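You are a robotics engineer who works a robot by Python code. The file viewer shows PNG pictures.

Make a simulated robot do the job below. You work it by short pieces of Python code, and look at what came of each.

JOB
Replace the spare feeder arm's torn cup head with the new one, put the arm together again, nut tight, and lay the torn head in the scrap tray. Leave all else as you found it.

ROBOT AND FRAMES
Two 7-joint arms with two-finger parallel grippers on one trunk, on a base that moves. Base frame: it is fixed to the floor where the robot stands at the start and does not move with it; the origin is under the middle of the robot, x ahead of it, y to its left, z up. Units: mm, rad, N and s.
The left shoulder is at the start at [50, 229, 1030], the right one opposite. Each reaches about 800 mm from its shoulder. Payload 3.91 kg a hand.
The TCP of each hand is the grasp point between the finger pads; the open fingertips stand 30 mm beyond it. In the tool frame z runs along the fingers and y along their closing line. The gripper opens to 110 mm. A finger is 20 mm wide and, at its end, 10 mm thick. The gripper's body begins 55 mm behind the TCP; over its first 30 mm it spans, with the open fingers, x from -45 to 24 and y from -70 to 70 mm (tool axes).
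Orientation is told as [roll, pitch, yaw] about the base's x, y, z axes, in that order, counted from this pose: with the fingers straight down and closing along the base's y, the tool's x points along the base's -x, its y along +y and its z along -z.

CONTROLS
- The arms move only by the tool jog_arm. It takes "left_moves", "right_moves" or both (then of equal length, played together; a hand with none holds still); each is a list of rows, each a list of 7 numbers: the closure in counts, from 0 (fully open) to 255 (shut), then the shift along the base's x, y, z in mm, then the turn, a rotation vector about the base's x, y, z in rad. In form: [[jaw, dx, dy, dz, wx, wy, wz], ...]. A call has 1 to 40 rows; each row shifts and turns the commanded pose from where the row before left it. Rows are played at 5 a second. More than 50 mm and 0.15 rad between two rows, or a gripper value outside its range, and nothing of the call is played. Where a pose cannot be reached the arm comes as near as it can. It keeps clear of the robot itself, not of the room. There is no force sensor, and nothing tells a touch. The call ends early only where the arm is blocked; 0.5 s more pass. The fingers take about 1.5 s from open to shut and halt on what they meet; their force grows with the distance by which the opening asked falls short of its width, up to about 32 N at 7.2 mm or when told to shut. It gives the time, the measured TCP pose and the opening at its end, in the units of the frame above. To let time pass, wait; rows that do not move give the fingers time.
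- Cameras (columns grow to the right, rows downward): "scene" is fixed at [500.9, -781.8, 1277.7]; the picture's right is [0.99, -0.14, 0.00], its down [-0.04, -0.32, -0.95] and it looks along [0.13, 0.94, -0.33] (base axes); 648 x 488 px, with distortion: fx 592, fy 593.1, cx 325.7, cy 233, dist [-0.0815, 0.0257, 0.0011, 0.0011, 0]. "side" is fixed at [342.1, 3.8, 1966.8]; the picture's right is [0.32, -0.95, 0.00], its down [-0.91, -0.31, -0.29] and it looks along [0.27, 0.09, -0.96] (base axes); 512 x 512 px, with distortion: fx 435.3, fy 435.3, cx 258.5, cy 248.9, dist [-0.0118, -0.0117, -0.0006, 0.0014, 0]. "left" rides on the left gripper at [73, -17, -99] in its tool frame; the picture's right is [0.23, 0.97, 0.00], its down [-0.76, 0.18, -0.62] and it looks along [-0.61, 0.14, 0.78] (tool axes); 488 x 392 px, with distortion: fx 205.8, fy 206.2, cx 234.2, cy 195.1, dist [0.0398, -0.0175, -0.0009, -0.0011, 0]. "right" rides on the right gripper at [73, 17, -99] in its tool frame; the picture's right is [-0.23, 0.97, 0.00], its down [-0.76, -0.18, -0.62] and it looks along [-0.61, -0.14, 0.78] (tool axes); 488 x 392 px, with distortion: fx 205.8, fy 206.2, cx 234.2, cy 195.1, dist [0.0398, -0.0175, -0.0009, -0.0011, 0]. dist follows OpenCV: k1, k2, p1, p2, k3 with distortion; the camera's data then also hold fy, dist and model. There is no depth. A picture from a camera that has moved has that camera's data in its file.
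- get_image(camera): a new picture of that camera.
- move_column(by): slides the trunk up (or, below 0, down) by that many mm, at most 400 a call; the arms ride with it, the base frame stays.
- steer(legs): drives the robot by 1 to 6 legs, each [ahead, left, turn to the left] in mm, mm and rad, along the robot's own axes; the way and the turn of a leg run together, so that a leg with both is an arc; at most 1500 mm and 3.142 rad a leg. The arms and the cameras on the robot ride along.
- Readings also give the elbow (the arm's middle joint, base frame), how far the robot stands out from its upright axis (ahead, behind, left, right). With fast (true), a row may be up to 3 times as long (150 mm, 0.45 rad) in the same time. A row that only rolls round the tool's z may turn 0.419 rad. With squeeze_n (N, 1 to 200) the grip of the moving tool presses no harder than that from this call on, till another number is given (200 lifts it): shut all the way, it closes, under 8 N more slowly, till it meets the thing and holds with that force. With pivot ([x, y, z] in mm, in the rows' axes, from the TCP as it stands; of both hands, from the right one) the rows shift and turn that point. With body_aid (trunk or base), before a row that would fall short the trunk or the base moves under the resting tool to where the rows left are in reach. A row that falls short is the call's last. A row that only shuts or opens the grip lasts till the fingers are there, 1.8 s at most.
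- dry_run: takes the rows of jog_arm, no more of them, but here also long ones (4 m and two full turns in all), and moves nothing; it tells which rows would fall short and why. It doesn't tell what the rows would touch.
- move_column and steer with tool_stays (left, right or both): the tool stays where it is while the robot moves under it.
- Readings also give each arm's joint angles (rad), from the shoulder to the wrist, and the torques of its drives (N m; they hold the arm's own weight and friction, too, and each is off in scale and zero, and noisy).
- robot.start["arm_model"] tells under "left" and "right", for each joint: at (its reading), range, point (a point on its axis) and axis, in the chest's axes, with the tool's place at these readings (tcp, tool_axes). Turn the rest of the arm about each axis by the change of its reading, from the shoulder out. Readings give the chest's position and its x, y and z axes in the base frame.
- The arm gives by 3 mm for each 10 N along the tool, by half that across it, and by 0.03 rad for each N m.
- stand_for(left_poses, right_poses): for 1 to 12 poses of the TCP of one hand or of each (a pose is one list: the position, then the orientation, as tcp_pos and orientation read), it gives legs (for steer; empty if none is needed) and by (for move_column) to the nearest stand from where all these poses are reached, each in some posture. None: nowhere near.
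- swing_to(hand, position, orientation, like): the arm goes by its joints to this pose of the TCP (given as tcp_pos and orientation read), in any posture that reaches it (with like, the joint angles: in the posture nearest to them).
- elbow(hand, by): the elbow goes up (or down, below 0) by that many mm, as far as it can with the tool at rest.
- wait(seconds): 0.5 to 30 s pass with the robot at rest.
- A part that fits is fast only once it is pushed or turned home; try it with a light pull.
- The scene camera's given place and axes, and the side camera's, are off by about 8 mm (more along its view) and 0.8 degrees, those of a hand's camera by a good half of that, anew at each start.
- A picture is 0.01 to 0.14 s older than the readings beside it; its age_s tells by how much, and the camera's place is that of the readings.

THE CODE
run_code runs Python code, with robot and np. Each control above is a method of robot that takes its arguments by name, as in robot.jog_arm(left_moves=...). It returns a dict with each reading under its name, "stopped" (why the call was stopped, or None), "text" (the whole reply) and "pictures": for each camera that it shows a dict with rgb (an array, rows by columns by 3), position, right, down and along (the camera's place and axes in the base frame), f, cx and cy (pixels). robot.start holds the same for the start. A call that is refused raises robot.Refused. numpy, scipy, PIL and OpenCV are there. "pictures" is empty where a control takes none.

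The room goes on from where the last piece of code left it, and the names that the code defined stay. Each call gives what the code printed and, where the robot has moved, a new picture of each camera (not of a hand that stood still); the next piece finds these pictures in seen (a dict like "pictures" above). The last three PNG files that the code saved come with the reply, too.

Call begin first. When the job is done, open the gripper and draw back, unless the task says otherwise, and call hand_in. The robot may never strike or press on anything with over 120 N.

Request:
begin()

```text
The code runs in /workdir/runs/start0.
time: 0.0
left_tcp_pos: [349.1, 48.5, 1125.1]
left_orientation: [0.001, 0.0, 0.001]
left_finger_gap: 109.8
left_joint angles: [2.072, 0.335, -1.229, 1.609, -1.025, 2.011, -1.656]
left_joint torques: [11.49, 0.39, 5.98, -1.96, 0.04, -0.15, 0.11]
left_elbow: [309.5, 311.0, 1178.8]
right_tcp_pos: [348.7, -228.3, 1132.4]
right_orientation: [0.001, -0.001, 0.0]
right_finger_gap: 110.1
right_joint angles: [2.354, 0.866, -1.585, 1.772, -0.913, 2.011, -2.087]
right_joint torques: [11.44, -4.41, 4.89, -3.87, 0.05, 0.02, -0.11]
right_elbow: [201.3, -451.6, 1180.2]
trunk travel left (down, up): [-250.0, 253.0]
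robot x, y, heading: [0.9, -1.8, 0.002]
stands out: [395.0, 295.0, 379.0, 514.0]
chest position: [-0.8, 0.2, 1030.3]
chest axes: [[1.0, 0.0, 0.0], [0.0, 1.0, 0.0], [0.0, 0.0, 1.0]]
at 0 s; pictures: scene, right, left, side
```

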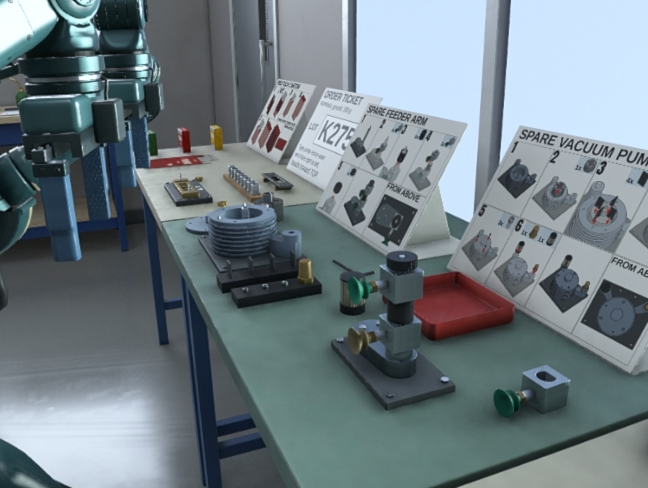

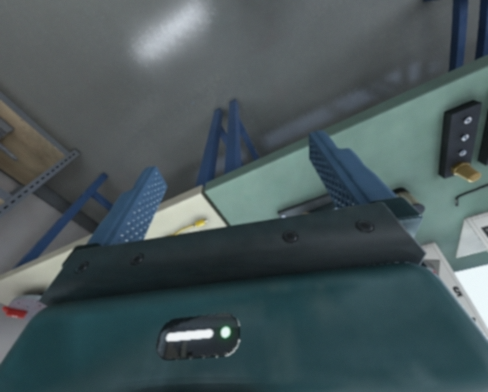

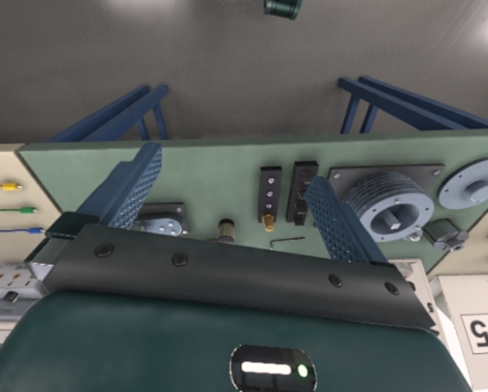

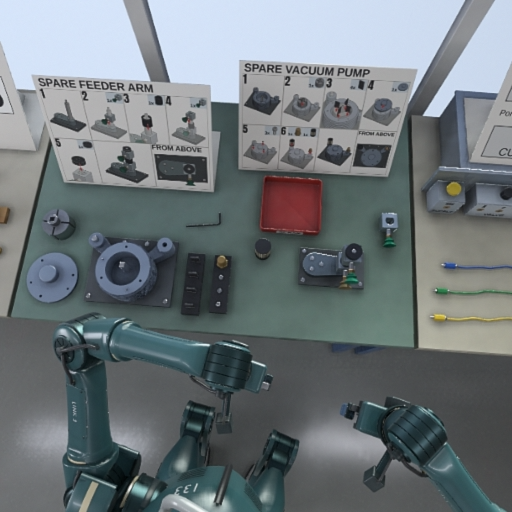

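```python
from PIL import Image
import cv2, json
P=robot.start['pictures']
for k,v in P.items():
    print(k,{a:(np.round(b,4).tolist() if a!='rgb' and not isinstance(b,str) else (b.shape if a=='rgb' else b)) for a,b in v.items()})
def crop(pic,box,s,name):
    im=Image.fromarray(pic['rgb'] if isinstance(pic,dict) else pic).crop(box)
    im=im.resize((int(im.width*s),int(im.height*s)),Image.LANCZOS); im.save(name)
crop(P['scene'],(300,220,600,440),4,'a.png')
crop(P['scene'],(300,90,480,270),6,'b.png')
crop(P['side'],(20,60,240,200),5,'c.png')
print(robot.start.keys())
print(robot.start['arm_model'])
```

```text
scene {'position': [500.9, -781.8, 1277.7], 'right': [0.9908, -0.1355, 0.0], 'down': [-0.0442, -0.3233, -0.9453], 'along': [0.1281, 0.9365, -0.3263], 'f': 592.0, 'cx': 325.7, 'cy': 233.0, 'fy': 593.1, 'dist': [-0.0815, 0.0257, 0.0011, 0.0011, 0.0], 'model': 'radial', 'age_s': 0.111, 'rgb': (488, 648, 3)}
right {'position': [275.0, -212.9, 1230.0], 'right': [0.2275, 0.9737, 0.0012], 'down': [0.7614, -0.1786, 0.6232], 'along': [0.6071, -0.141, -0.7821], 'f': 205.8, 'cx': 234.2, 'cy': 195.1, 'fy': 206.2, 'dist': [0.0398, -0.0175, -0.0009, -0.0011, 0.0], 'model': 'radial', 'age_s': 0.095, 'rgb': (392, 488, 3)}
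left {'position': [276.2, 30.8, 1224.5], 'right': [-0.2268, 0.974, 0.0004], 'down': [0.762, 0.1772, 0.6228], 'along': [0.6065, 0.1417, -0.7823], 'f': 205.8, 'cx': 234.2, 'cy': 195.1, 'fy': 206.2, 'dist': [0.0398, -0.0175, -0.0009, -0.0011, 0.0], 'model': 'radial', 'age_s': 0.099, 'rgb': (392, 488, 3)}
side {'position': [342.1, 3.8, 1966.8], 'right': [0.3232, -0.9463, 0.0], 'down': [-0.9062, -0.3095, -0.2881], 'along': [0.2726, 0.0931, -0.9576], 'f': 435.3, 'cx': 258.5, 'cy': 248.9, 'fy': 435.3, 'dist': [-0.0118, -0.0117, -0.0006, 0.0014, 0.0], 'model': 'radial', 'age_s': 0.111, 'rgb': (512, 512, 3)}
dict_keys(['stopped', 'text', 'time', 'left_tcp_pos', 'left_orientation', 'left_finger_gap', 'left_joint angles', 'left_joint torques', 'left_elbow', 'right_tcp_pos', 'right_orientation', 'right_finger_gap', 'right_joint angles', 'right_joint torques', 'right_elbow', 'trunk travel left (down, up)', 'robot x, y, heading', 'stands out', 'chest position', 'chest axes', 'pictures', 'arm_model'])
{'left': {'at': [2.07118, 0.33493, -1.22801, 1.60989, -1.02451, 2.00992, -1.65667], 'range': [[-1.15192, 2.96706], [-0.40143, 2.56563], [-2.56563, 2.56563], [0.03491, 2.51327], [-2.86234, 2.86234], [-2.00713, 2.00713], [-3.00197, 3.00197]], 'point': [[50.0, 164.6, 0.0], [50.0, 229.0, 0.0], [127.1, 259.6, 42.1], [309.1, 313.1, 149.3], [333.2, 232.4, 199.6], [349.1, 48.5, 286.3], [349.1, 48.5, 231.3]], 'axis': [[0.0, -1.0, 0.0], [-0.4797, 0.0, 0.8774], [-0.8286, -0.3288, -0.4531], [0.5488, -0.3174, -0.7734], [-0.0779, 0.9017, -0.4253], [0.9963, 0.0861, -0.0001], [0.0001, 0.0002, 1.0]], 'slides': [False, False, False, False, False, False, False], 'tcp': [349.1, 48.5, 96.3], 'tool_axes': [[-1.0, -0.0003, 0.0001], [-0.0003, 1.0, -0.0002], [-0.0001, -0.0002, -1.0]]}, 'right': {'at': [2.35515, 0.86568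, -1.58546, 1.77168, -0.91228, 2.00992, -2.08706], 'range': [[-1.15192, 2.96706], [-0.40143, 2.56563], [-2.56563, 2.56563], [0.03491, 2.51327], [-2.86234, 2.86234], [-2.00713, 2.00713], [-3.00197, 3.00197]], 'point': [[50.0, -164.6, 0.0], [50.0, -229.0, 0.0], [92.7, -299.8, 42.6], [203.2, -452.1, 152.5], [257.3, -388.9, 204.4], [348.4, -228.3, 291.2], [348.4, -228.3, 236.2]], 'axis': [[0.0, -1.0, 0.0], [0.7063, 0.0, -0.7079], [0.4588, -0.7615, 0.4578], [-0.6984, 0.0095, 0.7157], [0.4467, 0.787, 0.4255], [-0.8696, 0.4937, -0.0002], [0.0003, 0.0002, -1.0]], 'slides': [False, False, False, False, False, False, False], 'tcp': [348.5, -228.3, 101.2], 'tool_axes': [[-1.0, 0.0, -0.0003], [0.0, 1.0, 0.0002], [0.0003, 0.0002, -1.0]]}}
at 0 s; pictures: a.png, b.png, c.png
```

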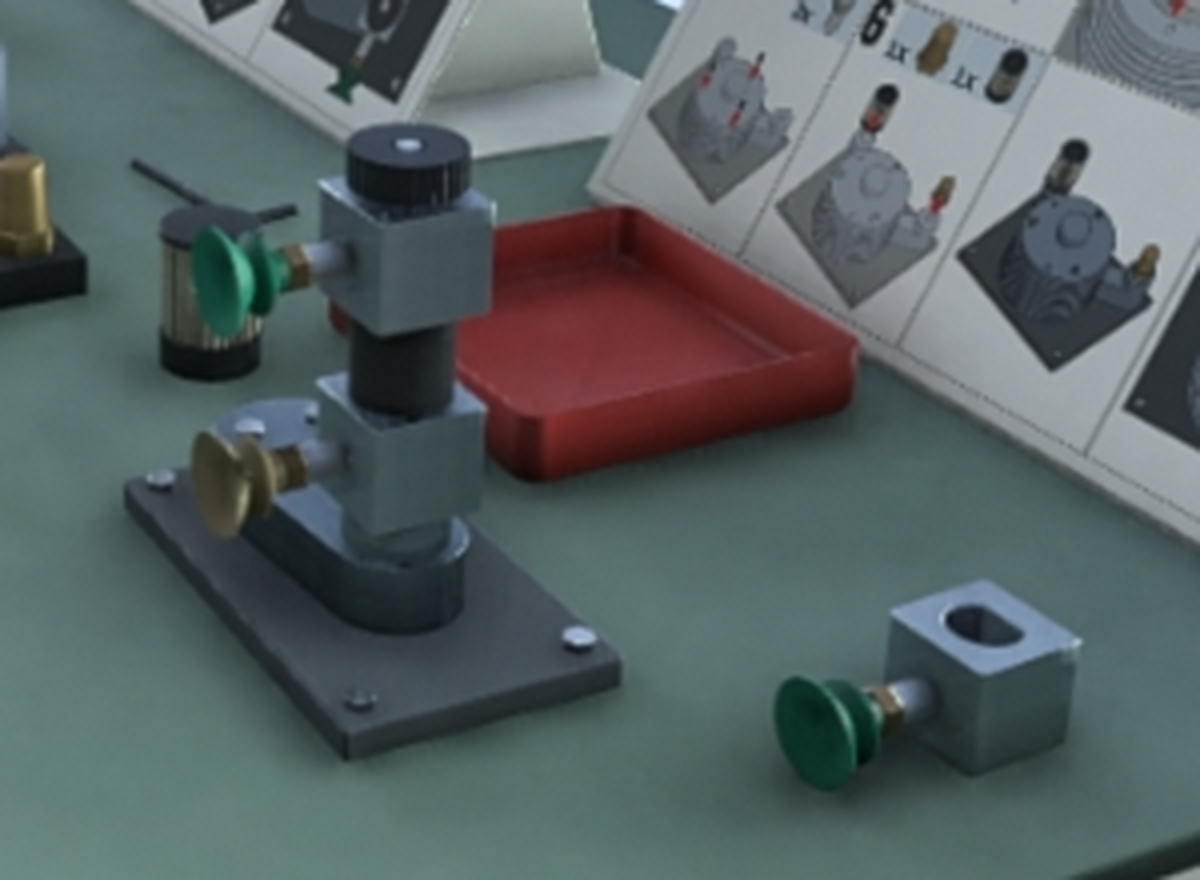

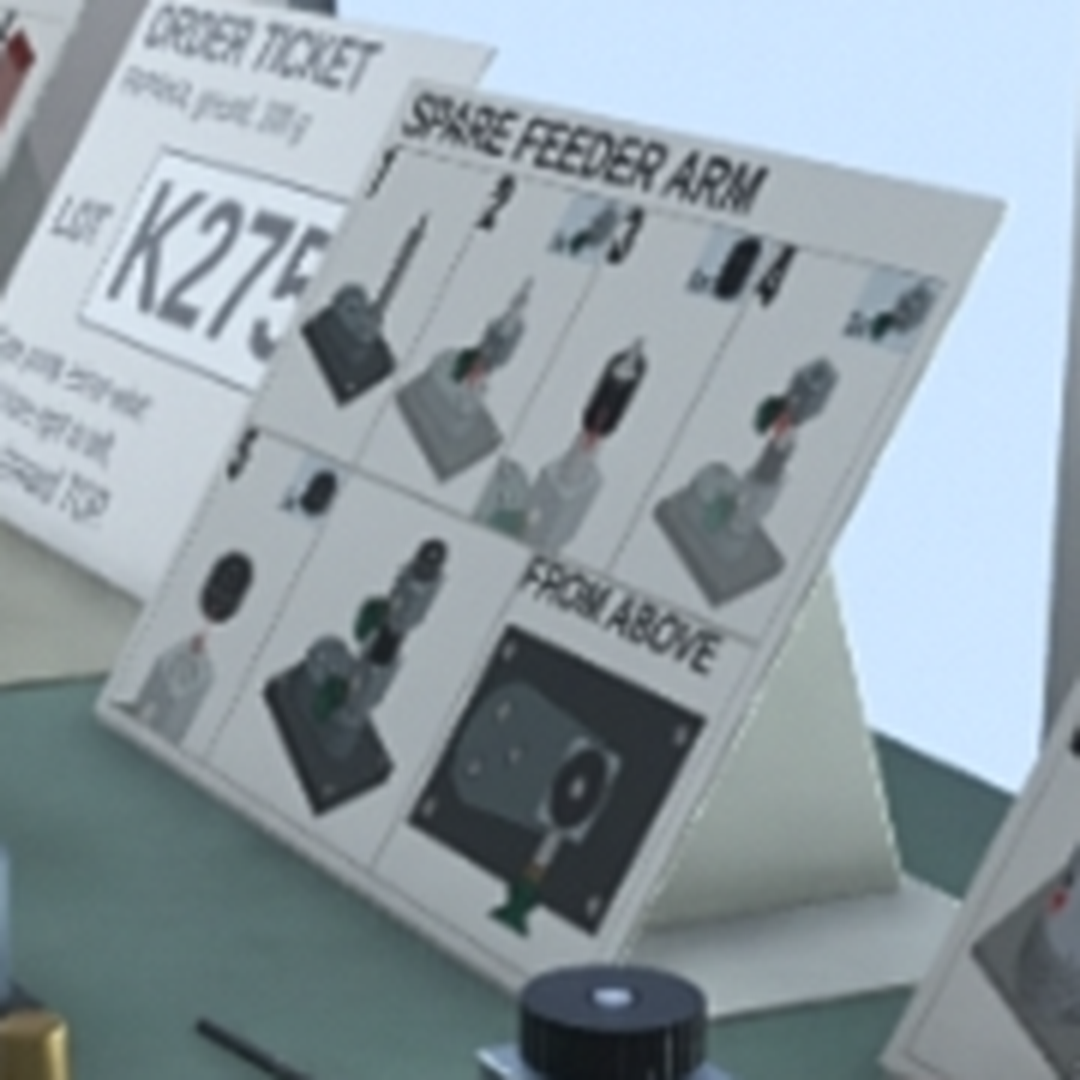

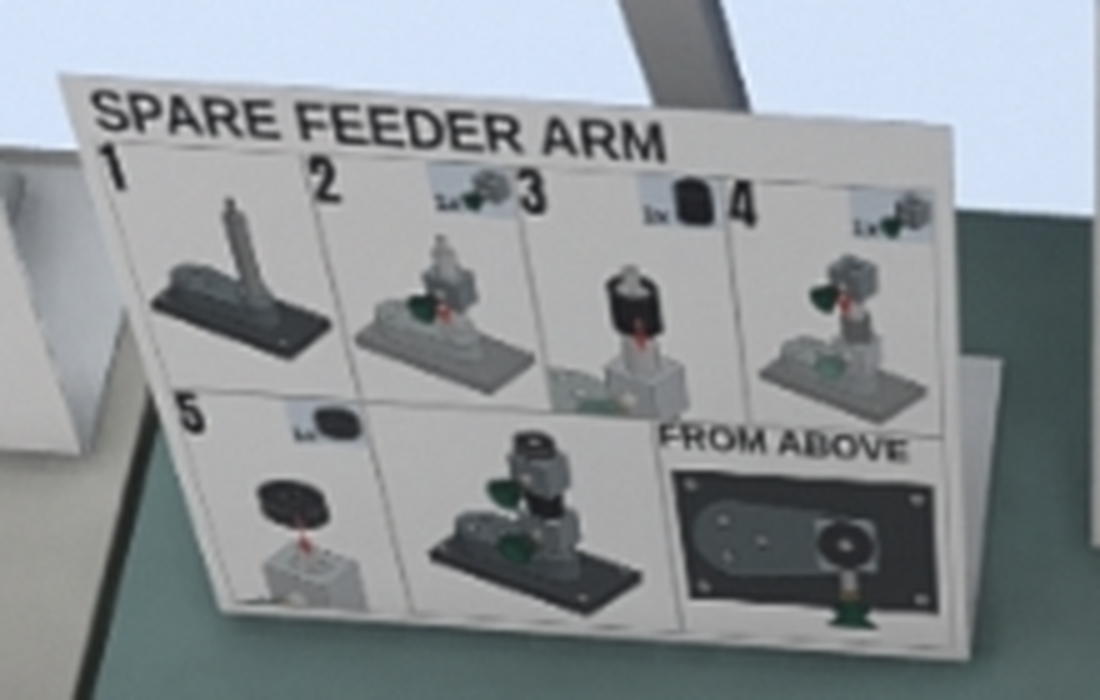

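```python
from scipy.spatial.transform import Rotation as Rot
from PIL import ImageDraw
def K(p): return np.array([[p['f'],0,p['cx']],[0,p['fy'],p['cy']],[0,0,1.]])
def Rc(p):
    R=np.array([p['right'],p['down'],p['along']],float)
    u,s,vt=np.linalg.svd(R); return u@vt
def ray(p,uv):
    n=cv2.undistortPoints(np.array([[uv]],float),K(p),np.array(p['dist'],float))[0,0]
    d=Rc(p).T@np.array([n[0],n[1],1.]); return np.array(p['position'],float),d/np.linalg.norm(d)
def proj(p,X):
    X=np.atleast_2d(np.array(X,float)); c=(X-np.array(p['position']))@Rc(p).T
    uv,_=cv2.projectPoints(c,np.zeros(3),np.zeros(3),K(p),np.array(p['dist'],float)); return uv[:,0,:]
def onz(p,uv,z):
    o,d=ray(p,uv); return o+d*(z-o[2])/d[2]
def tri(obs):
    A=np.zeros((3,3));b=np.zeros(3);rs=[]
    for p,uv in obs:
        o,d=ray(p,uv);M=np.eye(3)-np.outer(d,d);A+=M;b+=M@o;rs.append((o,M))
    X=np.linalg.solve(A,b); return X,[round(float(np.linalg.norm(M@(X-o))),1) for o,M in rs]
def zoom(pic,box,s,name,step=10,pts=None,lines=None,gain=1.0):
    a=pic['rgb'] if isinstance(pic,dict) else pic
    if gain!=1.0: a=(255*np.clip(a/255.*gain,0,1)**0.85).astype(np.uint8)
    im=Image.fromarray(a).crop(box)
    im=im.resize((int(im.width*s),int(im.height*s)),Image.BICUBIC); d=ImageDraw.Draw(im)
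    f=lambda u,v:((u-box[0]+.5)*s,(v-box[1]+.5)*s)
    if step:
        for u in range(-(-box[0]//step)*step,box[2],step):
            x=f(u,0)[0]; d.line([x,0,x,8],fill=(255,255,0)); d.text((x+2,8),str(u),fill=(255,255,0))
        for v in range(-(-box[1]//step)*step,box[3],step):
            y=f(0,v)[1]; d.line([0,y,8,y],fill=(255,255,0)); d.text((10,y-5),str(v),fill=(255,255,0))
    if pts is not None:
        for u,v in pts:
            x,y=f(u,v); d.line([x-4,y,x+4,y],fill=(255,0,255)); d.line([x,y-4,x,y+4],fill=(255,0,255))
    if lines is not None:
        for L in lines:
            d.line([f(u,v) for u,v in L],fill=(255,255,0),width=1)
    if name: im.save(name)
    return im
np.set_printoptions(precision=2,suppress=True,linewidth=150)
zoom(P['side'],(240,165,420,305),7,'a.png')
s,c=P['side'],P['scene']
print('nut',tri([(s,(354,250)),(c,(401.5,256))]))
print('newhead',tri([(s,(390,220)),(c,(545.5,375.5))]))
```

```text
nut (array([ 685.77, -111.8 , 1008.73]), [2.4, 2.4])
newhead (array([ 849.49, -198.5 ,  873.8 ]), [5.7, 5.7])
at 0 s; pictures: a.png
```

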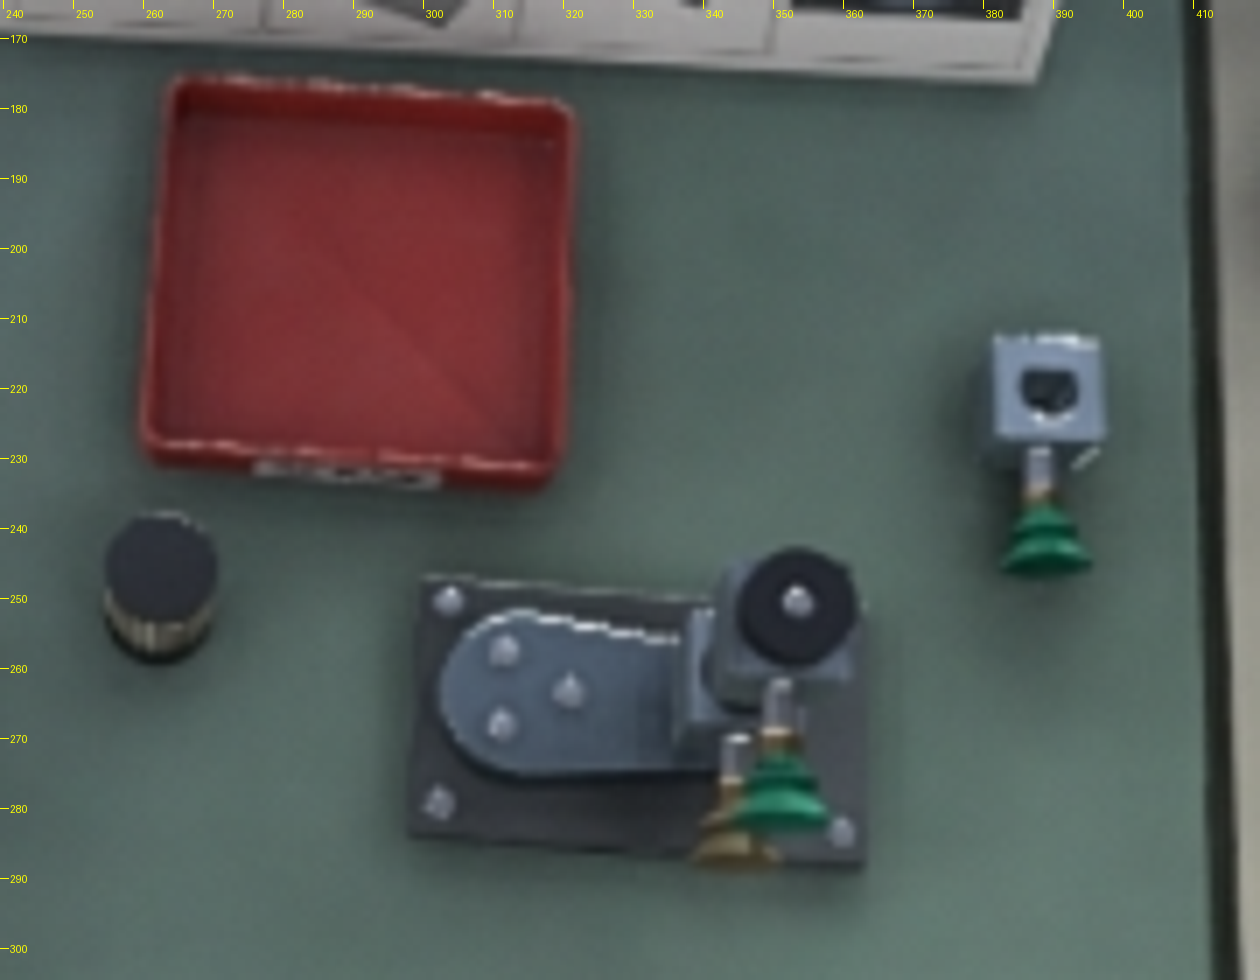

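```python
zoom(c,(320,240,470,420),6,'a.png')
zoom(c,(470,340,600,440),8,'b.png')
print('nut',tri([(s,(353.4,250)),(c,(401.6,256.1))]))
print('newhead',tri([(s,(389.4,220)),(c,(545.7,375.5))]))
print('screw FR',tri([(s,(359.8,283)),(c,(389.7,394.3))]))
print('screw FL',tri([(s,(302.3,279)),(c,(339.6,339.6))]))
for z in (830,840,850):
  print(z)
  for n,uv in dict(tl=(10,317),tr=(414,348),tbr=(412,116),trayFL=(260,229),trayFR=(318,233),trayBR=(321,180),trayBL=(263,176),filt=(262,252),boardR=(387,176),boardL=(238,169)).items():
    print(n,onz(s,uv,z),end='; ')
  print()
```

```text
nut (array([ 685.92, -110.63, 1008.03]), [2.8, 2.8])
newhead (array([ 849.96, -197.31,  872.82]), [6.3, 6.3])
screw FR (array([ 661.87, -169.43,  847.14]), [3.5, 3.5])
screw FL (array([622.65, -23.19, 846.67]), [2.6, 2.6])
830
tl [278.09 671.37 830.  ]; tr [ 543.65 -347.15  830.  ]; tbr [1209.85 -187.44  830.  ]; trayFL [721.45 128.98 830.  ]; trayFR [762.05 -26.08 830.  ]; trayBR [918.48  11.63 830.  ]; trayBL [876.79 172.81 830.  ]; filt [660.48 102.47 830.  ]; boardR [ 991.91 -164.21  830.  ]; boardL [874.56 248.27 830.  ]; 
840
tl [278.65 665.5  840.  ]; tr [ 541.87 -344.07  840.  ]; tbr [1202.22 -185.76  840.  ]; trayFL [718.11 127.88 840.  ]; trayFR [758.35 -25.82 840.  ]; trayBR [913.41  11.56 840.  ]; trayBL [872.09 171.32 840.  ]; filt [657.68 101.6  840.  ]; boardR [ 986.19 -162.73  840.  ]; boardL [869.87 246.12 840.  ]; 
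850
tl [279.22 659.62 850.  ]; tr [ 540.1  -340.98  850.  ]; tbr [1194.59 -184.07  850.  ]; trayFL [714.78 126.78 850.  ]; trayFR [754.66 -25.55 850.  ]; trayBR [908.34  11.49 850.  ]; trayBL [867.38 169.84 850.  ]; filt [654.88 100.74 850.  ]; boardR [ 980.48 -161.25  850.  ]; boardL [865.19 243.97 850.  ];
at 0 s; pictures: a.png, b.png
```

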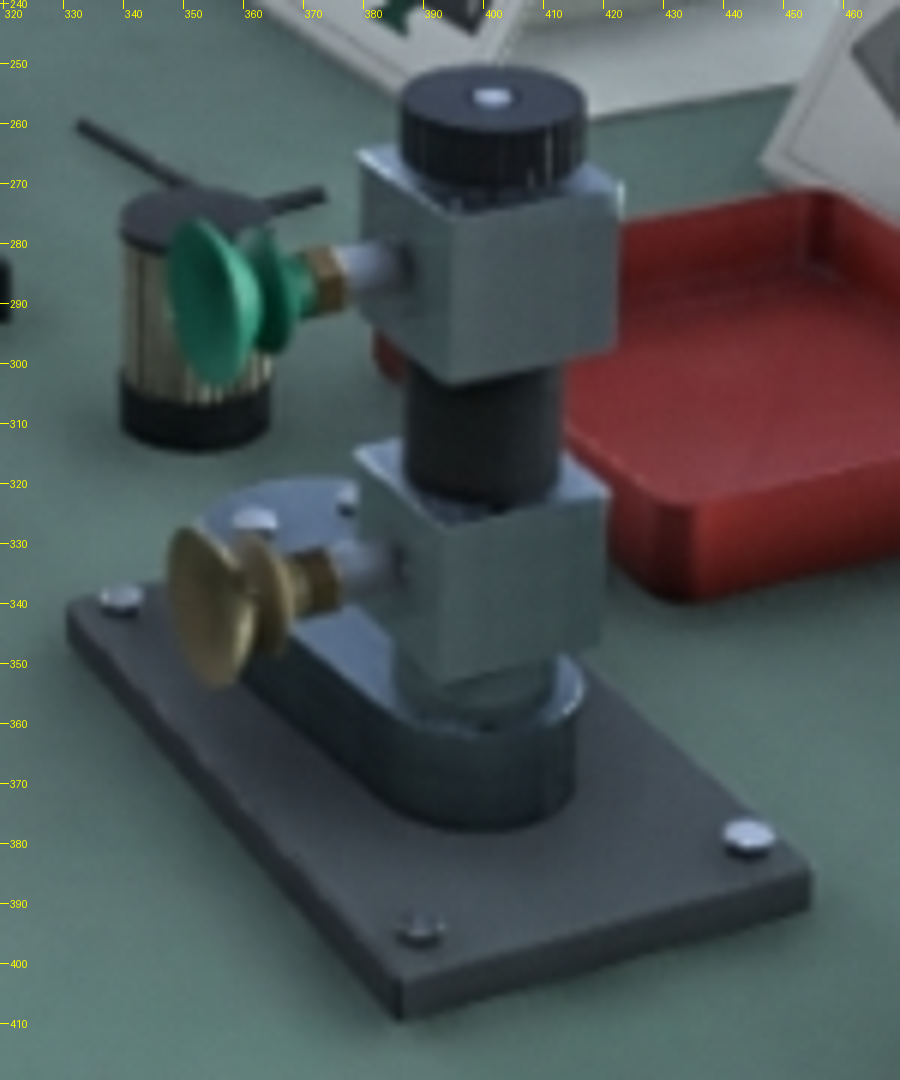

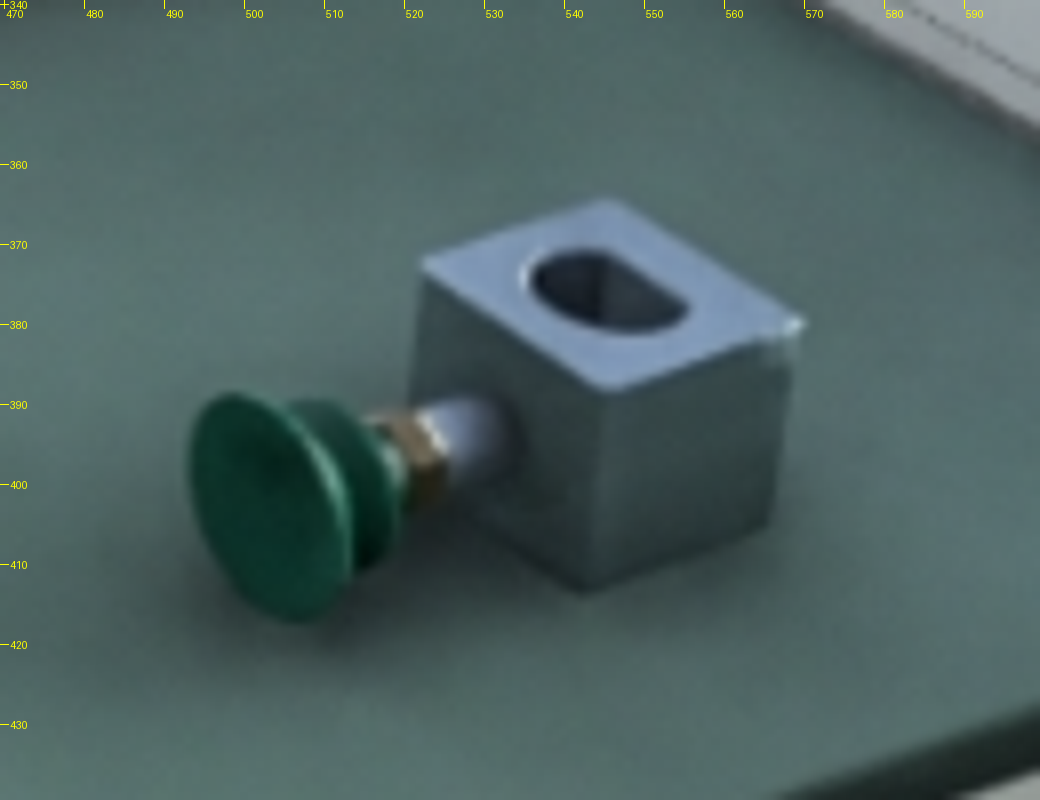

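```python
zoom(c,(0,30,190,280),4,'a.png',step=20,gain=1.3)
for z in (0,100,200,300): print(z,onz(s,(200,402),z),onz(s,(287,433),z))
r=robot.move_column(by=200); print(r['text'])
```

```text
0 [173.74 211.1    0.  ] [ 176.87 -178.52    0.  ]
100 [182.3  200.56 100.  ] [ 185.27 -169.25  100.  ]
200 [190.86 190.02 200.  ] [ 193.67 -159.98  200.  ]
300 [199.42 179.48 300.  ] [ 202.07 -150.71  300.  ]
time: 3.0
left_tcp_pos: [348.8, 49.1, 1324.9]
left_orientation: [0.001, 0.0, 0.002]
left_finger_gap: 109.8
left_joint angles: [2.07, 0.335, -1.227, 1.613, -1.025, 2.009, -1.655]
left_joint torques: [12.47, 0.1, 5.64, -2.45, 0.15, -0.02, 0.06]
left_elbow: [307.5, 311.7, 1378.7]
right_tcp_pos: [348.3, -228.6, 1330.6]
right_orientation: [0.001, -0.001, 0.0]
right_finger_gap: 110.1
right_joint angles: [2.356, 0.866, -1.587, 1.772, -0.913, 2.011, -2.087]
right_joint torques: [12.09, -4.94, 5.02, -4.13, 0.09, 0.1, -0.13]
right_elbow: [201.5, -453.3, 1387.2]
trunk travel left (down, up): [-450.0, 53.0]
robot x, y, heading: [0.9, -1.8, 0.002]
stands out: [395.0, 295.0, 379.0, 515.0]
chest position: [0.1, -1.2, 1229.1]
chest axes: [[1.0, 0.0, -0.0001], [0.0, 1.0, 0.0], [0.0001, 0.0, 1.0]]
at 3 s; pictures: scene, right, left, side, a.png
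```

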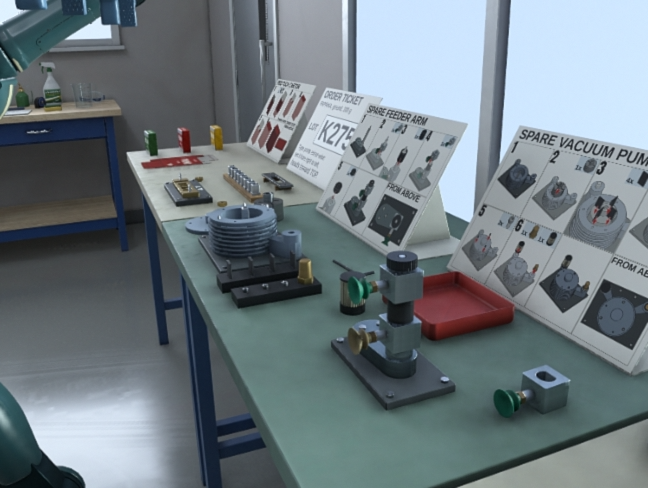

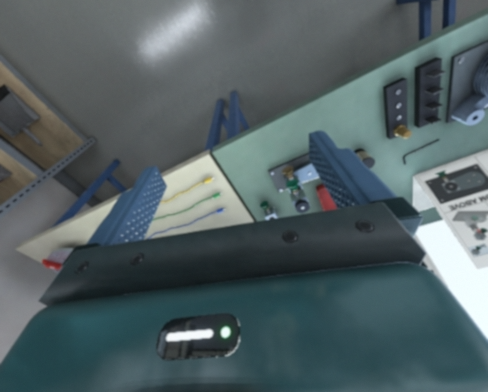

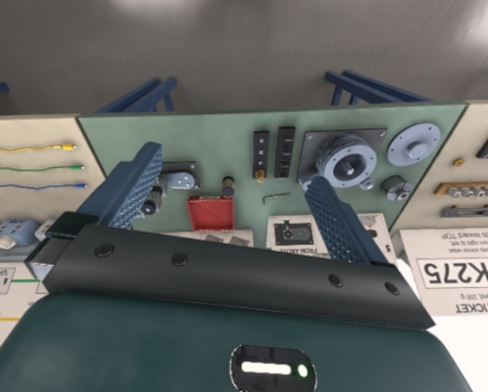

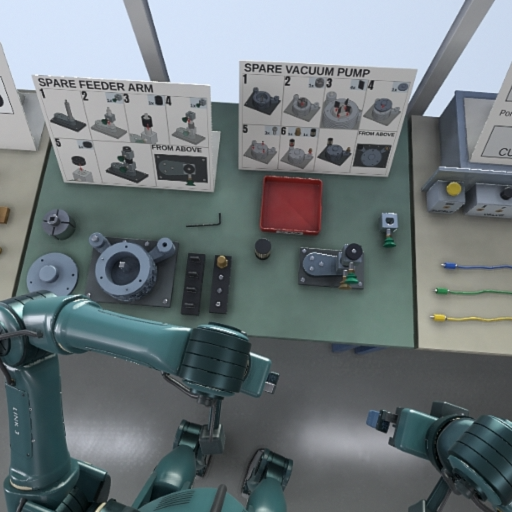

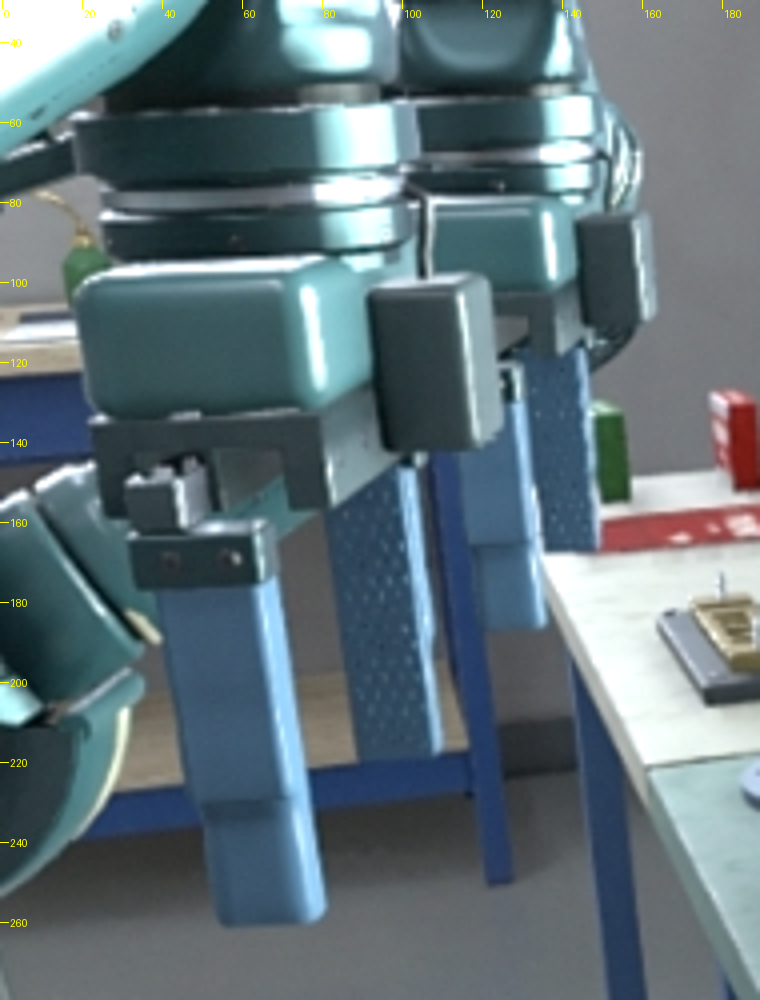

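```python
TH=np.arctan2(265.6,1018.5); print(TH)
def T(X): X=np.array(X,float); return np.array([X[0]*np.cos(TH)+X[1]*np.sin(TH),-X[0]*np.sin(TH)+X[1]*np.cos(TH),X[2]])
print('legs',T(onz(P['left'],(165,88),0)),T(onz(P['left'],(143,88),0)),T(onz(P['right'],(234,101),0)),T(onz(P['right'],(218,110),0)))
print('knee R',T(tri([(seen['side'],(272,455)),(seen['scene'],(80,480))])[0]))
r=robot.steer(legs=[[0,0,TH],[60,-200,0]]); print(r['text'])
```

```text
0.255094457801719
legs [ 512.54 -413.94    0.  ] [ 510.67 -530.29    0.  ] [ 488.16 -420.      0.  ] [ 487.76 -523.28    0.  ]
knee R [ 177.61 -133.93  681.51]
time: 6.6
left_tcp_pos: [431.8, -42.4, 1325.8]
left_orientation: [-0.001, 0.0, 0.254]
left_finger_gap: 109.8
left_joint angles: [2.072, 0.335, -1.227, 1.609, -1.025, 2.011, -1.656]
left_joint torques: [11.63, 0.67, 5.5, -1.91, 0.03, -0.1, 0.14]
left_elbow: [327.0, 204.7, 1380.7]
right_tcp_pos: [501.2, -309.4, 1331.3]
right_orientation: [0.0, 0.0, 0.25]
right_finger_gap: 110.1
right_joint angles: [2.356, 0.866, -1.587, 1.77, -0.911, 2.011, -2.087]
right_joint torques: [11.66, -4.71, 4.78, -3.84, 0.07, 0.01, -0.12]
right_elbow: [416.8, -561.5, 1381.4]
trunk travel left (down, up): [-449.0, 54.0]
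robot x, y, heading: [106.6, -176.0, 0.25]
stands out: [395.0, 295.0, 379.0, 515.0]
chest position: [106.9, -174.9, 1229.2]
chest axes: [[0.9684, 0.2494, -0.0001], [-0.2494, 0.9684, 0.0003], [0.0001, -0.0002, 1.0]]
at 7 s; pictures: scene, right, left, side
```

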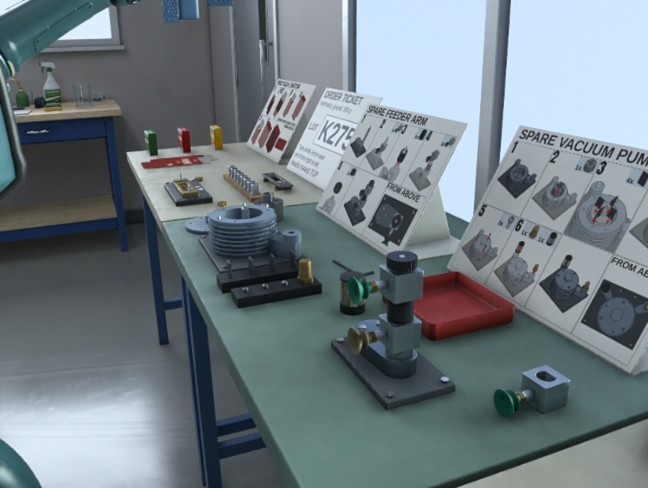

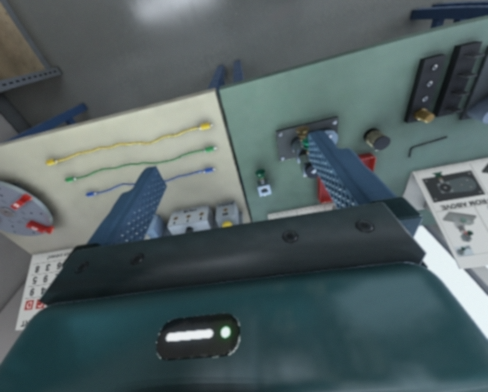

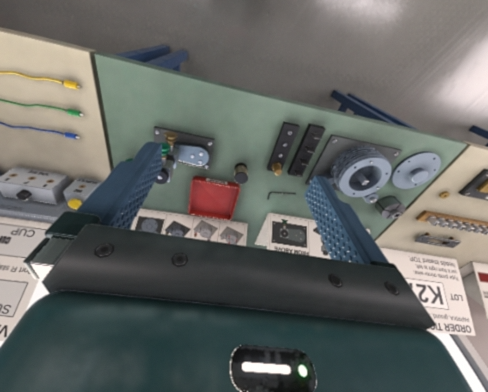

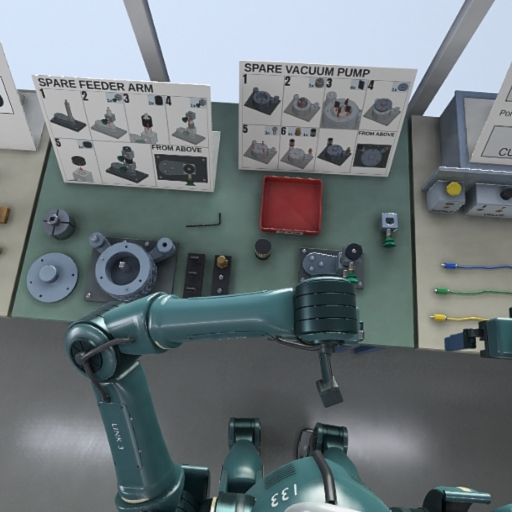

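```python
r=robot.steer(legs=[[80,0,0]]); print(r['text']); last=r
R0=np.diag([-1.,1,-1])
def o2R(o): return Rot.from_euler('xyz',o).as_matrix()@R0
def R2o(R): return Rot.from_matrix(R@R0.T).as_euler('xyz')
def Rz(a): return Rot.from_rotvec([0,0,a]).as_matrix()
def Ry(a): return Rot.from_rotvec([0,a,0]).as_matrix()
def Rx(a): return Rot.from_rotvec([a,0,0]).as_matrix()
def B(X): return Rz(TH)@np.array(X,float)
AM=robot.start['arm_model']
def fk(h,q,rd=None,full=False):
    rd=rd or last
    m=AM[h]; R=np.eye(3); t=np.zeros(3); pts=[]
    for i in range(7):
        a=np.array(m['axis'][i]);a=a/np.linalg.norm(a);p=np.array(m['point'][i])
        pts.append(R@p+t)
        Ri=Rot.from_rotvec(a*(q[i]-m['at'][i])).as_matrix()
        t=R@(p-Ri@p)+t; R=R@Ri
    C=np.array(rd['chest axes']).T; c0=np.array(rd['chest position'])
    pos=C@(R@np.array(m['tcp'])+t)+c0; Rt=C@R@np.array(m['tool_axes']).T
    if full: return pos,Rt,[C@p+c0 for p in pts]
    return pos,Rt
for h in('left','right'):
    p,R=fk(h,last[h+'_joint angles']); print(p,R2o(R),last[h+'_tcp_pos'])
from scipy.optimize import least_squares
def ik(h,pos,R,q0,dz=0,w=0.02,qref=None):
    rng=np.array(AM[h]['range']); q0=np.clip(q0,rng[:,0]+.02,rng[:,1]-.02)
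    qref=q0 if qref is None else np.array(qref)
    def f(q):
        p,Rr=fk(h,q); return np.r_[(p+[0,0,dz]-pos)/100,Rot.from_matrix(Rr@R.T).as_rotvec()*2,w*(q-qref)]
    s=least_squares(f,q0,bounds=(rng[:,0]+.01,rng[:,1]-.01)); return s.x,np.linalg.norm(s.fun[:6])*100
def Rinc(phi,yaw=0):  # tool phi below the horizontal, camera on top, pointing along table's u (+yaw)
    z=np.array([np.cos(phi),0,-np.sin(phi)]);x=np.array([np.sin(phi),0,np.cos(phi)]);y=np.cross(z,x)
    return Rz(TH+yaw)@np.c_[x,y,z]
d=np.radians
for dz in (0,-100):
  for n,pos,R in [('low',B([628,-280,912]),Rinc(d(45))),('hi',B([628,-280,1050]),Rinc(d(45))),('new',B([765,-405,862]),Rinc(d(45))),('tray',B([790,-150,870]),Rinc(d(45),d(25))),('park',B([530,-400,862]),Rinc(d(45))),('nut',B([636,-280,1025]),Rinc(d(90)))]:
    q,e=ik('right',pos,R,[1.2,0.6,-1.2,1.5,0,0.5,1.],dz,qref=[1.0,0.6,-1.0,1.5,0,0.5,1.]); print(dz,n,q,round(e,1),T(fk('right',q,full=True)[2][3])+[0,0,dz])
  q,e=ik('left',B([636,-280,1025]),Rinc(d(90)),[1.5,0.3,-1.2,1.0,-1,1.5,1.],dz); print('L nut',q,e)
```

```text
time: 8.2
left_tcp_pos: [510.1, -22.4, 1325.5]
left_orientation: [-0.001, 0.0, 0.254]
left_finger_gap: 109.8
left_joint angles: [2.072, 0.335, -1.227, 1.609, -1.025, 2.011, -1.656]
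left_joint torques: [11.76, 0.92, 5.53, -2.23, 0.05, -0.09, 0.18]
left_elbow: [404.0, 223.1, 1378.9]
right_tcp_pos: [577.9, -289.3, 1330.1]
right_orientation: [0.0, 0.0, 0.25]
right_finger_gap: 110.1
right_joint angles: [2.356, 0.866, -1.587, 1.77, -0.911, 2.011, -2.087]
right_joint torques: [11.36, -4.12, 4.92, -3.92, 0.05, -0.02, -0.09]
right_elbow: [493.3, -543.1, 1383.6]
trunk travel left (down, up): [-449.0, 54.0]
robot x, y, heading: [183.9, -157.8, 0.254]
stands out: [394.0, 295.0, 379.0, 514.0]
chest position: [182.7, -155.1, 1229.2]
chest axes: [[0.9684, 0.2494, 0.0004], [-0.2494, 0.9684, 0.0], [-0.0004, -0.0001, 1.0]]
[ 508.64  -20.89 1326.26] [-0.   -0.    0.25] [510.1, -22.4, 1325.5]
[ 577.2  -289.68 1330.71] [0.   0.   0.25] [577.9, -289.3, 1330.1]
0 low [ 1.12  0.54 -1.67  1.91 -2.85  1.35  1.59] 0.1 [ 434.06 -568.45 1106.92]
0 hi [ 1.49  0.57 -1.64  2.08 -2.47  1.48  1.58] 0.1 [ 456.72 -577.63 1206.16]
0 new [ 1.01  0.61 -1.44  1.35 -2.72  0.81  1.16] 0.1 [ 411.64 -588.5  1089.96]
0 tray [ 1.27 -0.01 -1.9   0.83 -2.27  0.5   0.96] 0.1 [ 481.29 -404.57 1132.09]
0 park [ 1.65  0.55 -2.56  2.18 -2.85  1.21  2.27] 29.1 [ 457.7  -577.59 1232.92]
0 nut [ 1.82  0.37 -1.97  1.51 -1.31  1.29  1.05] 0.0 [ 475.23 -521.66 1293.41]
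L nut [ 1.59 -0.09 -1.66  1.06 -1.51  1.5   1.15] 0.014632432283810304
-100 low [ 1.38  0.57 -1.65  2.06 -2.59  1.46  1.58] 0.1 [ 453.13 -576.46 1076.2 ]
-100 hi [ 1.78  0.57 -1.61  2.08 -2.16  1.5   1.53] 0.1 [ 451.58 -577.74 1186.2 ]
-100 new [ 1.23  0.71 -1.49  1.55 -2.53  0.96  1.12] 0.1 [ 420.05 -613.51 1047.02]
-100 tray [ 1.49  0.09 -1.88  1.08 -2.15  0.66  0.96] 0.1 [ 495.83 -434.81 1097.45]
-100 park [ 1.66  0.94 -2.26  2.43 -2.85  1.27  1.88] 3.7 [ 381.61 -667.39 1133.3 ]
-100 nut [ 1.95  0.39 -1.85  1.47 -1.21  1.49  1.02] 0.0 [ 462.34 -524.78 1233.01]
L nut [ 1.76 -0.1  -1.57  1.01 -1.4   1.65  1.12] 0.013460757455384774
at 8 s; pictures: scene, right, left, side
```

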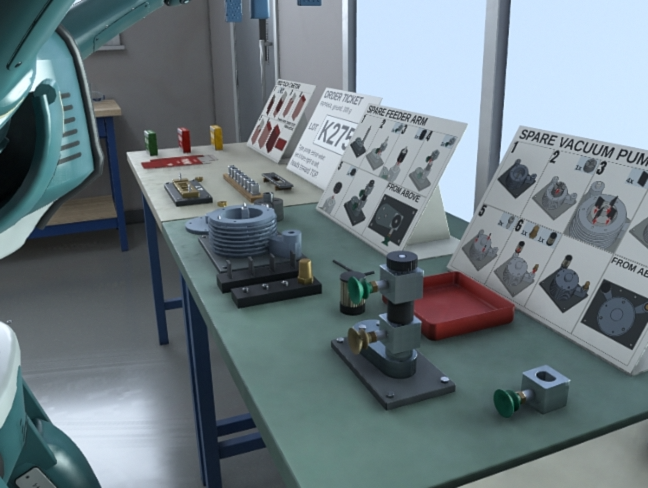

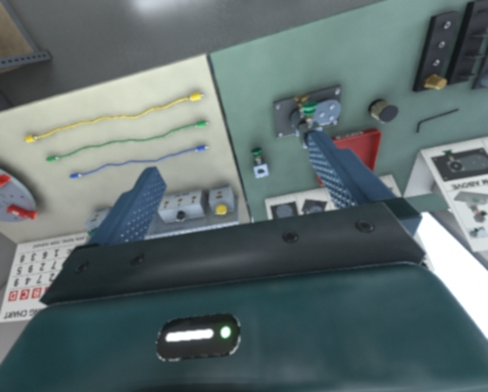

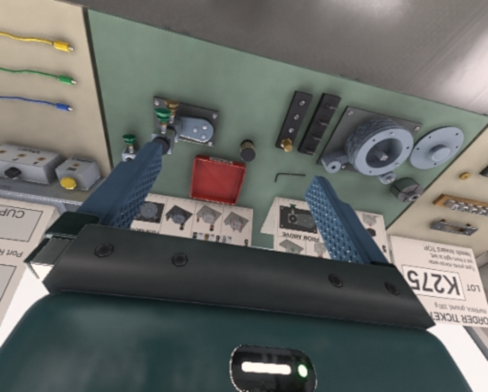

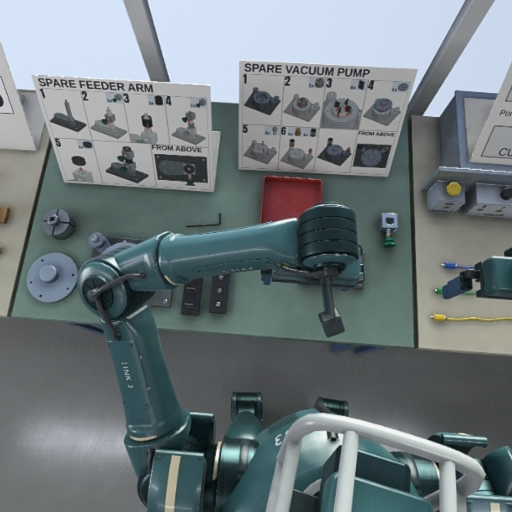

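```python
CMD={};JAW={'left':0,'right':0}
def meas(h,r=None):
    r=r or last; return np.array(r[h+'_tcp_pos'],float),o2R(r[h+'_orientation'])
def sync(h): CMD[h]=meas(h)
sync('left');sync('right')
def rep(h,r=None):
    r=r or last
    p,R=meas(h,r); e=Rot.from_matrix(R@CMD[h][1].T).as_rotvec()
    print(f"t={r['time']} {h} T={T(p)} err={T(p-CMD[h][0])} rot(deg)={np.degrees(T(e))} gap={r[h+'_finger_gap']} q={np.array(r[h+'_joint angles'])} stop={r['stopped']}")
def mkrows(p0,Ra,p1,Rb,jaw,step=30,astep=0.12):
    rv=Rot.from_matrix(Rb@Ra.T).as_rotvec(); dp=np.array(p1)-p0
    n=max(1,int(np.ceil(np.linalg.norm(dp)/step-1e-6)),int(np.ceil(np.linalg.norm(rv)/astep-1e-6)))
    return [[jaw,*(dp/n),*(rv/n)] for _ in range(n)]
LOG=[]
def play(h,rows,quiet=False,**kw):
    global last
    for i in range(0,len(rows),40):
        rr=[[int(x[0])]+[float(y) for y in x[1:]] for x in rows[i:i+40]]
        last=robot.jog_arm(**{h+'_moves':rr},**kw)
        p,R=CMD[h]
        for x in rr: p=p+np.array(x[1:4]); R=Rot.from_rotvec(x[4:7]).as_matrix()@R
        CMD[h]=(p,R); JAW[h]=rr[-1][0]
        LOG.append((h,CMD[h],{k:v for k,v in last.items() if k!='pictures'}))
        if last['stopped']:
            print('STOPPED',last['text']); rep(h); raise RuntimeError('stopped')
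    if not quiet: rep(h)
    return last
def go(h,pos=None,R=None,jaw=None,step=30,astep=0.12,quiet=False,**kw):
    p0,Ra=CMD[h]
    return play(h,mkrows(p0,Ra,p0 if pos is None else pos,Ra if R is None else R,JAW[h] if jaw is None else jaw,step,astep),quiet,**kw)
def rel(h,dT,**kw): return go(h,CMD[h][0]+B(dT),**kw)
def grip(h,jaw,**kw): return play(h,[[jaw,0,0,0,0,0,0]],**kw)
def swing(h,pos,R,like=None):
    global last
    kw={} if like is None else {'like':[float(x) for x in like]}
    last=robot.swing_to(hand=h,position=[float(x) for x in pos],orientation=[float(x) for x in R2o(R)],**kw)
    CMD[h]=(np.array(pos,float),R); rep(h); return last
def img(n): return robot.get_image(camera=n)['pictures'][n]
rel('left',[0,170,0])
print(last['text'], last['pictures'].keys())
qr=[1.3,0.4,-1.3,1.8,0.6,-1.2,-1.5]
for n,pos,R in [('look',B([560,-300,1130]),Rinc(d(45))),('low',B([628,-280,912]),Rinc(d(45))),('hi',B([628,-280,1050]),Rinc(d(45))),('new',B([765,-405,862]),Rinc(d(45))),('tray',B([790,-150,870]),Rinc(d(45),d(25))),('park',B([630,-420,862]),Rinc(d(45))),('nut',B([636,-280,1025]),Rinc(d(90)))]:
    q,e=ik('right',pos,R,qr,0); print(n,q,round(e,1),T(fk('right',q,full=True)[2][3]))
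```

```text
t=9.8 left T=[ 487.36   22.14 1327.2 ] err=[-0.58  2.53  1.7 ] rot(deg)=[-0.11  0.   -0.23] gap=109.8 q=[ 2.48  0.84 -1.75  1.78 -0.86  1.92 -2.13] stop=None
time: 9.8
left_tcp_pos: [466.0, 144.4, 1327.2]
left_orientation: [-0.003, 0.0, 0.25]
left_finger_gap: 109.8
left_joint angles: [2.475, 0.843, -1.752, 1.782, -0.862, 1.92, -2.128]
left_joint torques: [8.88, -3.83, 5.13, -3.07, 0.01, -0.13, 0.15]
left_elbow: [255.8, 325.0, 1401.5]
right_tcp_pos: [578.4, -288.9, 1330.1]
right_orientation: [0.0, 0.0, 0.251]
right_finger_gap: 110.1
right_joint angles: [2.356, 0.866, -1.587, 1.772, -0.911, 2.009, -2.087]
right_joint torques: [10.8, -3.85, 4.64, -3.59, 0.01, -0.05, -0.09]
right_elbow: [495.2, -539.6, 1382.7]
left joints allow a turn about the tool's z of: [0.873, -5.411]
trunk travel left (down, up): [-449.0, 54.0]
robot x, y, heading: [184.2, -157.7, 0.254]
stands out: [396.0, 295.0, 514.0, 514.0]
chest position: [183.2, -154.8, 1229.7]
chest axes: [[0.9684, 0.2494, 0.0001], [-0.2494, 0.9684, -0.0002], [-0.0001, 0.0001, 1.0]] dict_keys([])
look [ 1.5   0.64 -1.36  2.35  0.85 -1.78 -1.59] 0.0 [ 446.54 -596.11 1216.17]
low [ 1.11  0.54 -1.66  1.91  0.28 -1.35 -1.55] 0.0 [ 433.32 -568.66 1105.31]
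hi [ 1.36  0.57 -1.5   2.09  0.61 -1.55 -1.66] 0.0 [ 452.29 -577.68 1173.79]
new [ 1.11  0.62 -1.6   1.35  0.44 -0.77 -1.87] 0.0 [ 422.64 -589.6  1110.71]
tray [ 1.15  0.02 -1.62  0.83  0.73 -0.59 -2.34] 0.1 [ 470.7  -411.06 1102.85]
park [ 0.98  0.91 -1.64  1.9   0.17 -0.99 -1.62] 0.0 [ 356.03 -658.99 1113.88]
nut [ 1.31  0.39 -1.25  1.51  1.31 -1.77 -2.09] 0.0 [ 472.82 -526.61 1160.39]
at 10 s; pictures: scene, left, side
```

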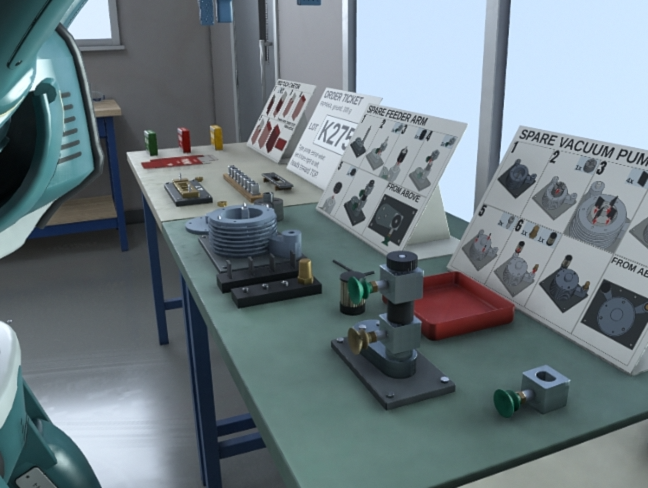

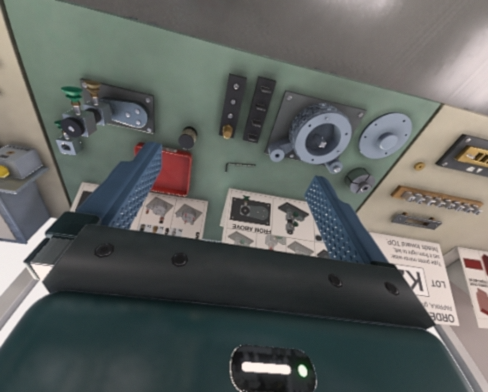

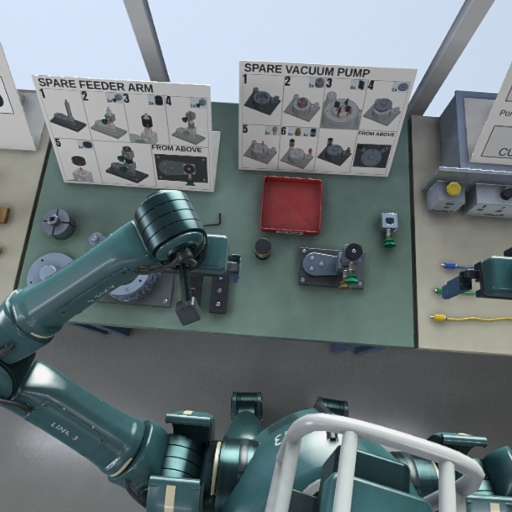

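```python
pos=B([640,-330,1230]);q,e=ik('right',pos,Rinc(d(45)),[1.5,0.6,-1.4,2.0,0.8,-1.6,-1.6]);print(q,e)
swing('right',pos,Rinc(d(45)),like=q)
```

```text
[ 1.69  0.68 -1.25  2.02  1.07 -1.67 -1.91] 0.013304328960708572
t=14.9 right T=[ 640.43 -330.5  1229.6 ] err=[ 0.43 -0.5  -0.4 ] rot(deg)=[ 0.08  0.19 -0.01] gap=110.1 q=[ 1.71  0.68 -1.25  2.01  1.08 -1.67 -1.92] stop=None
at 15 s; pictures: scene, right, side
```

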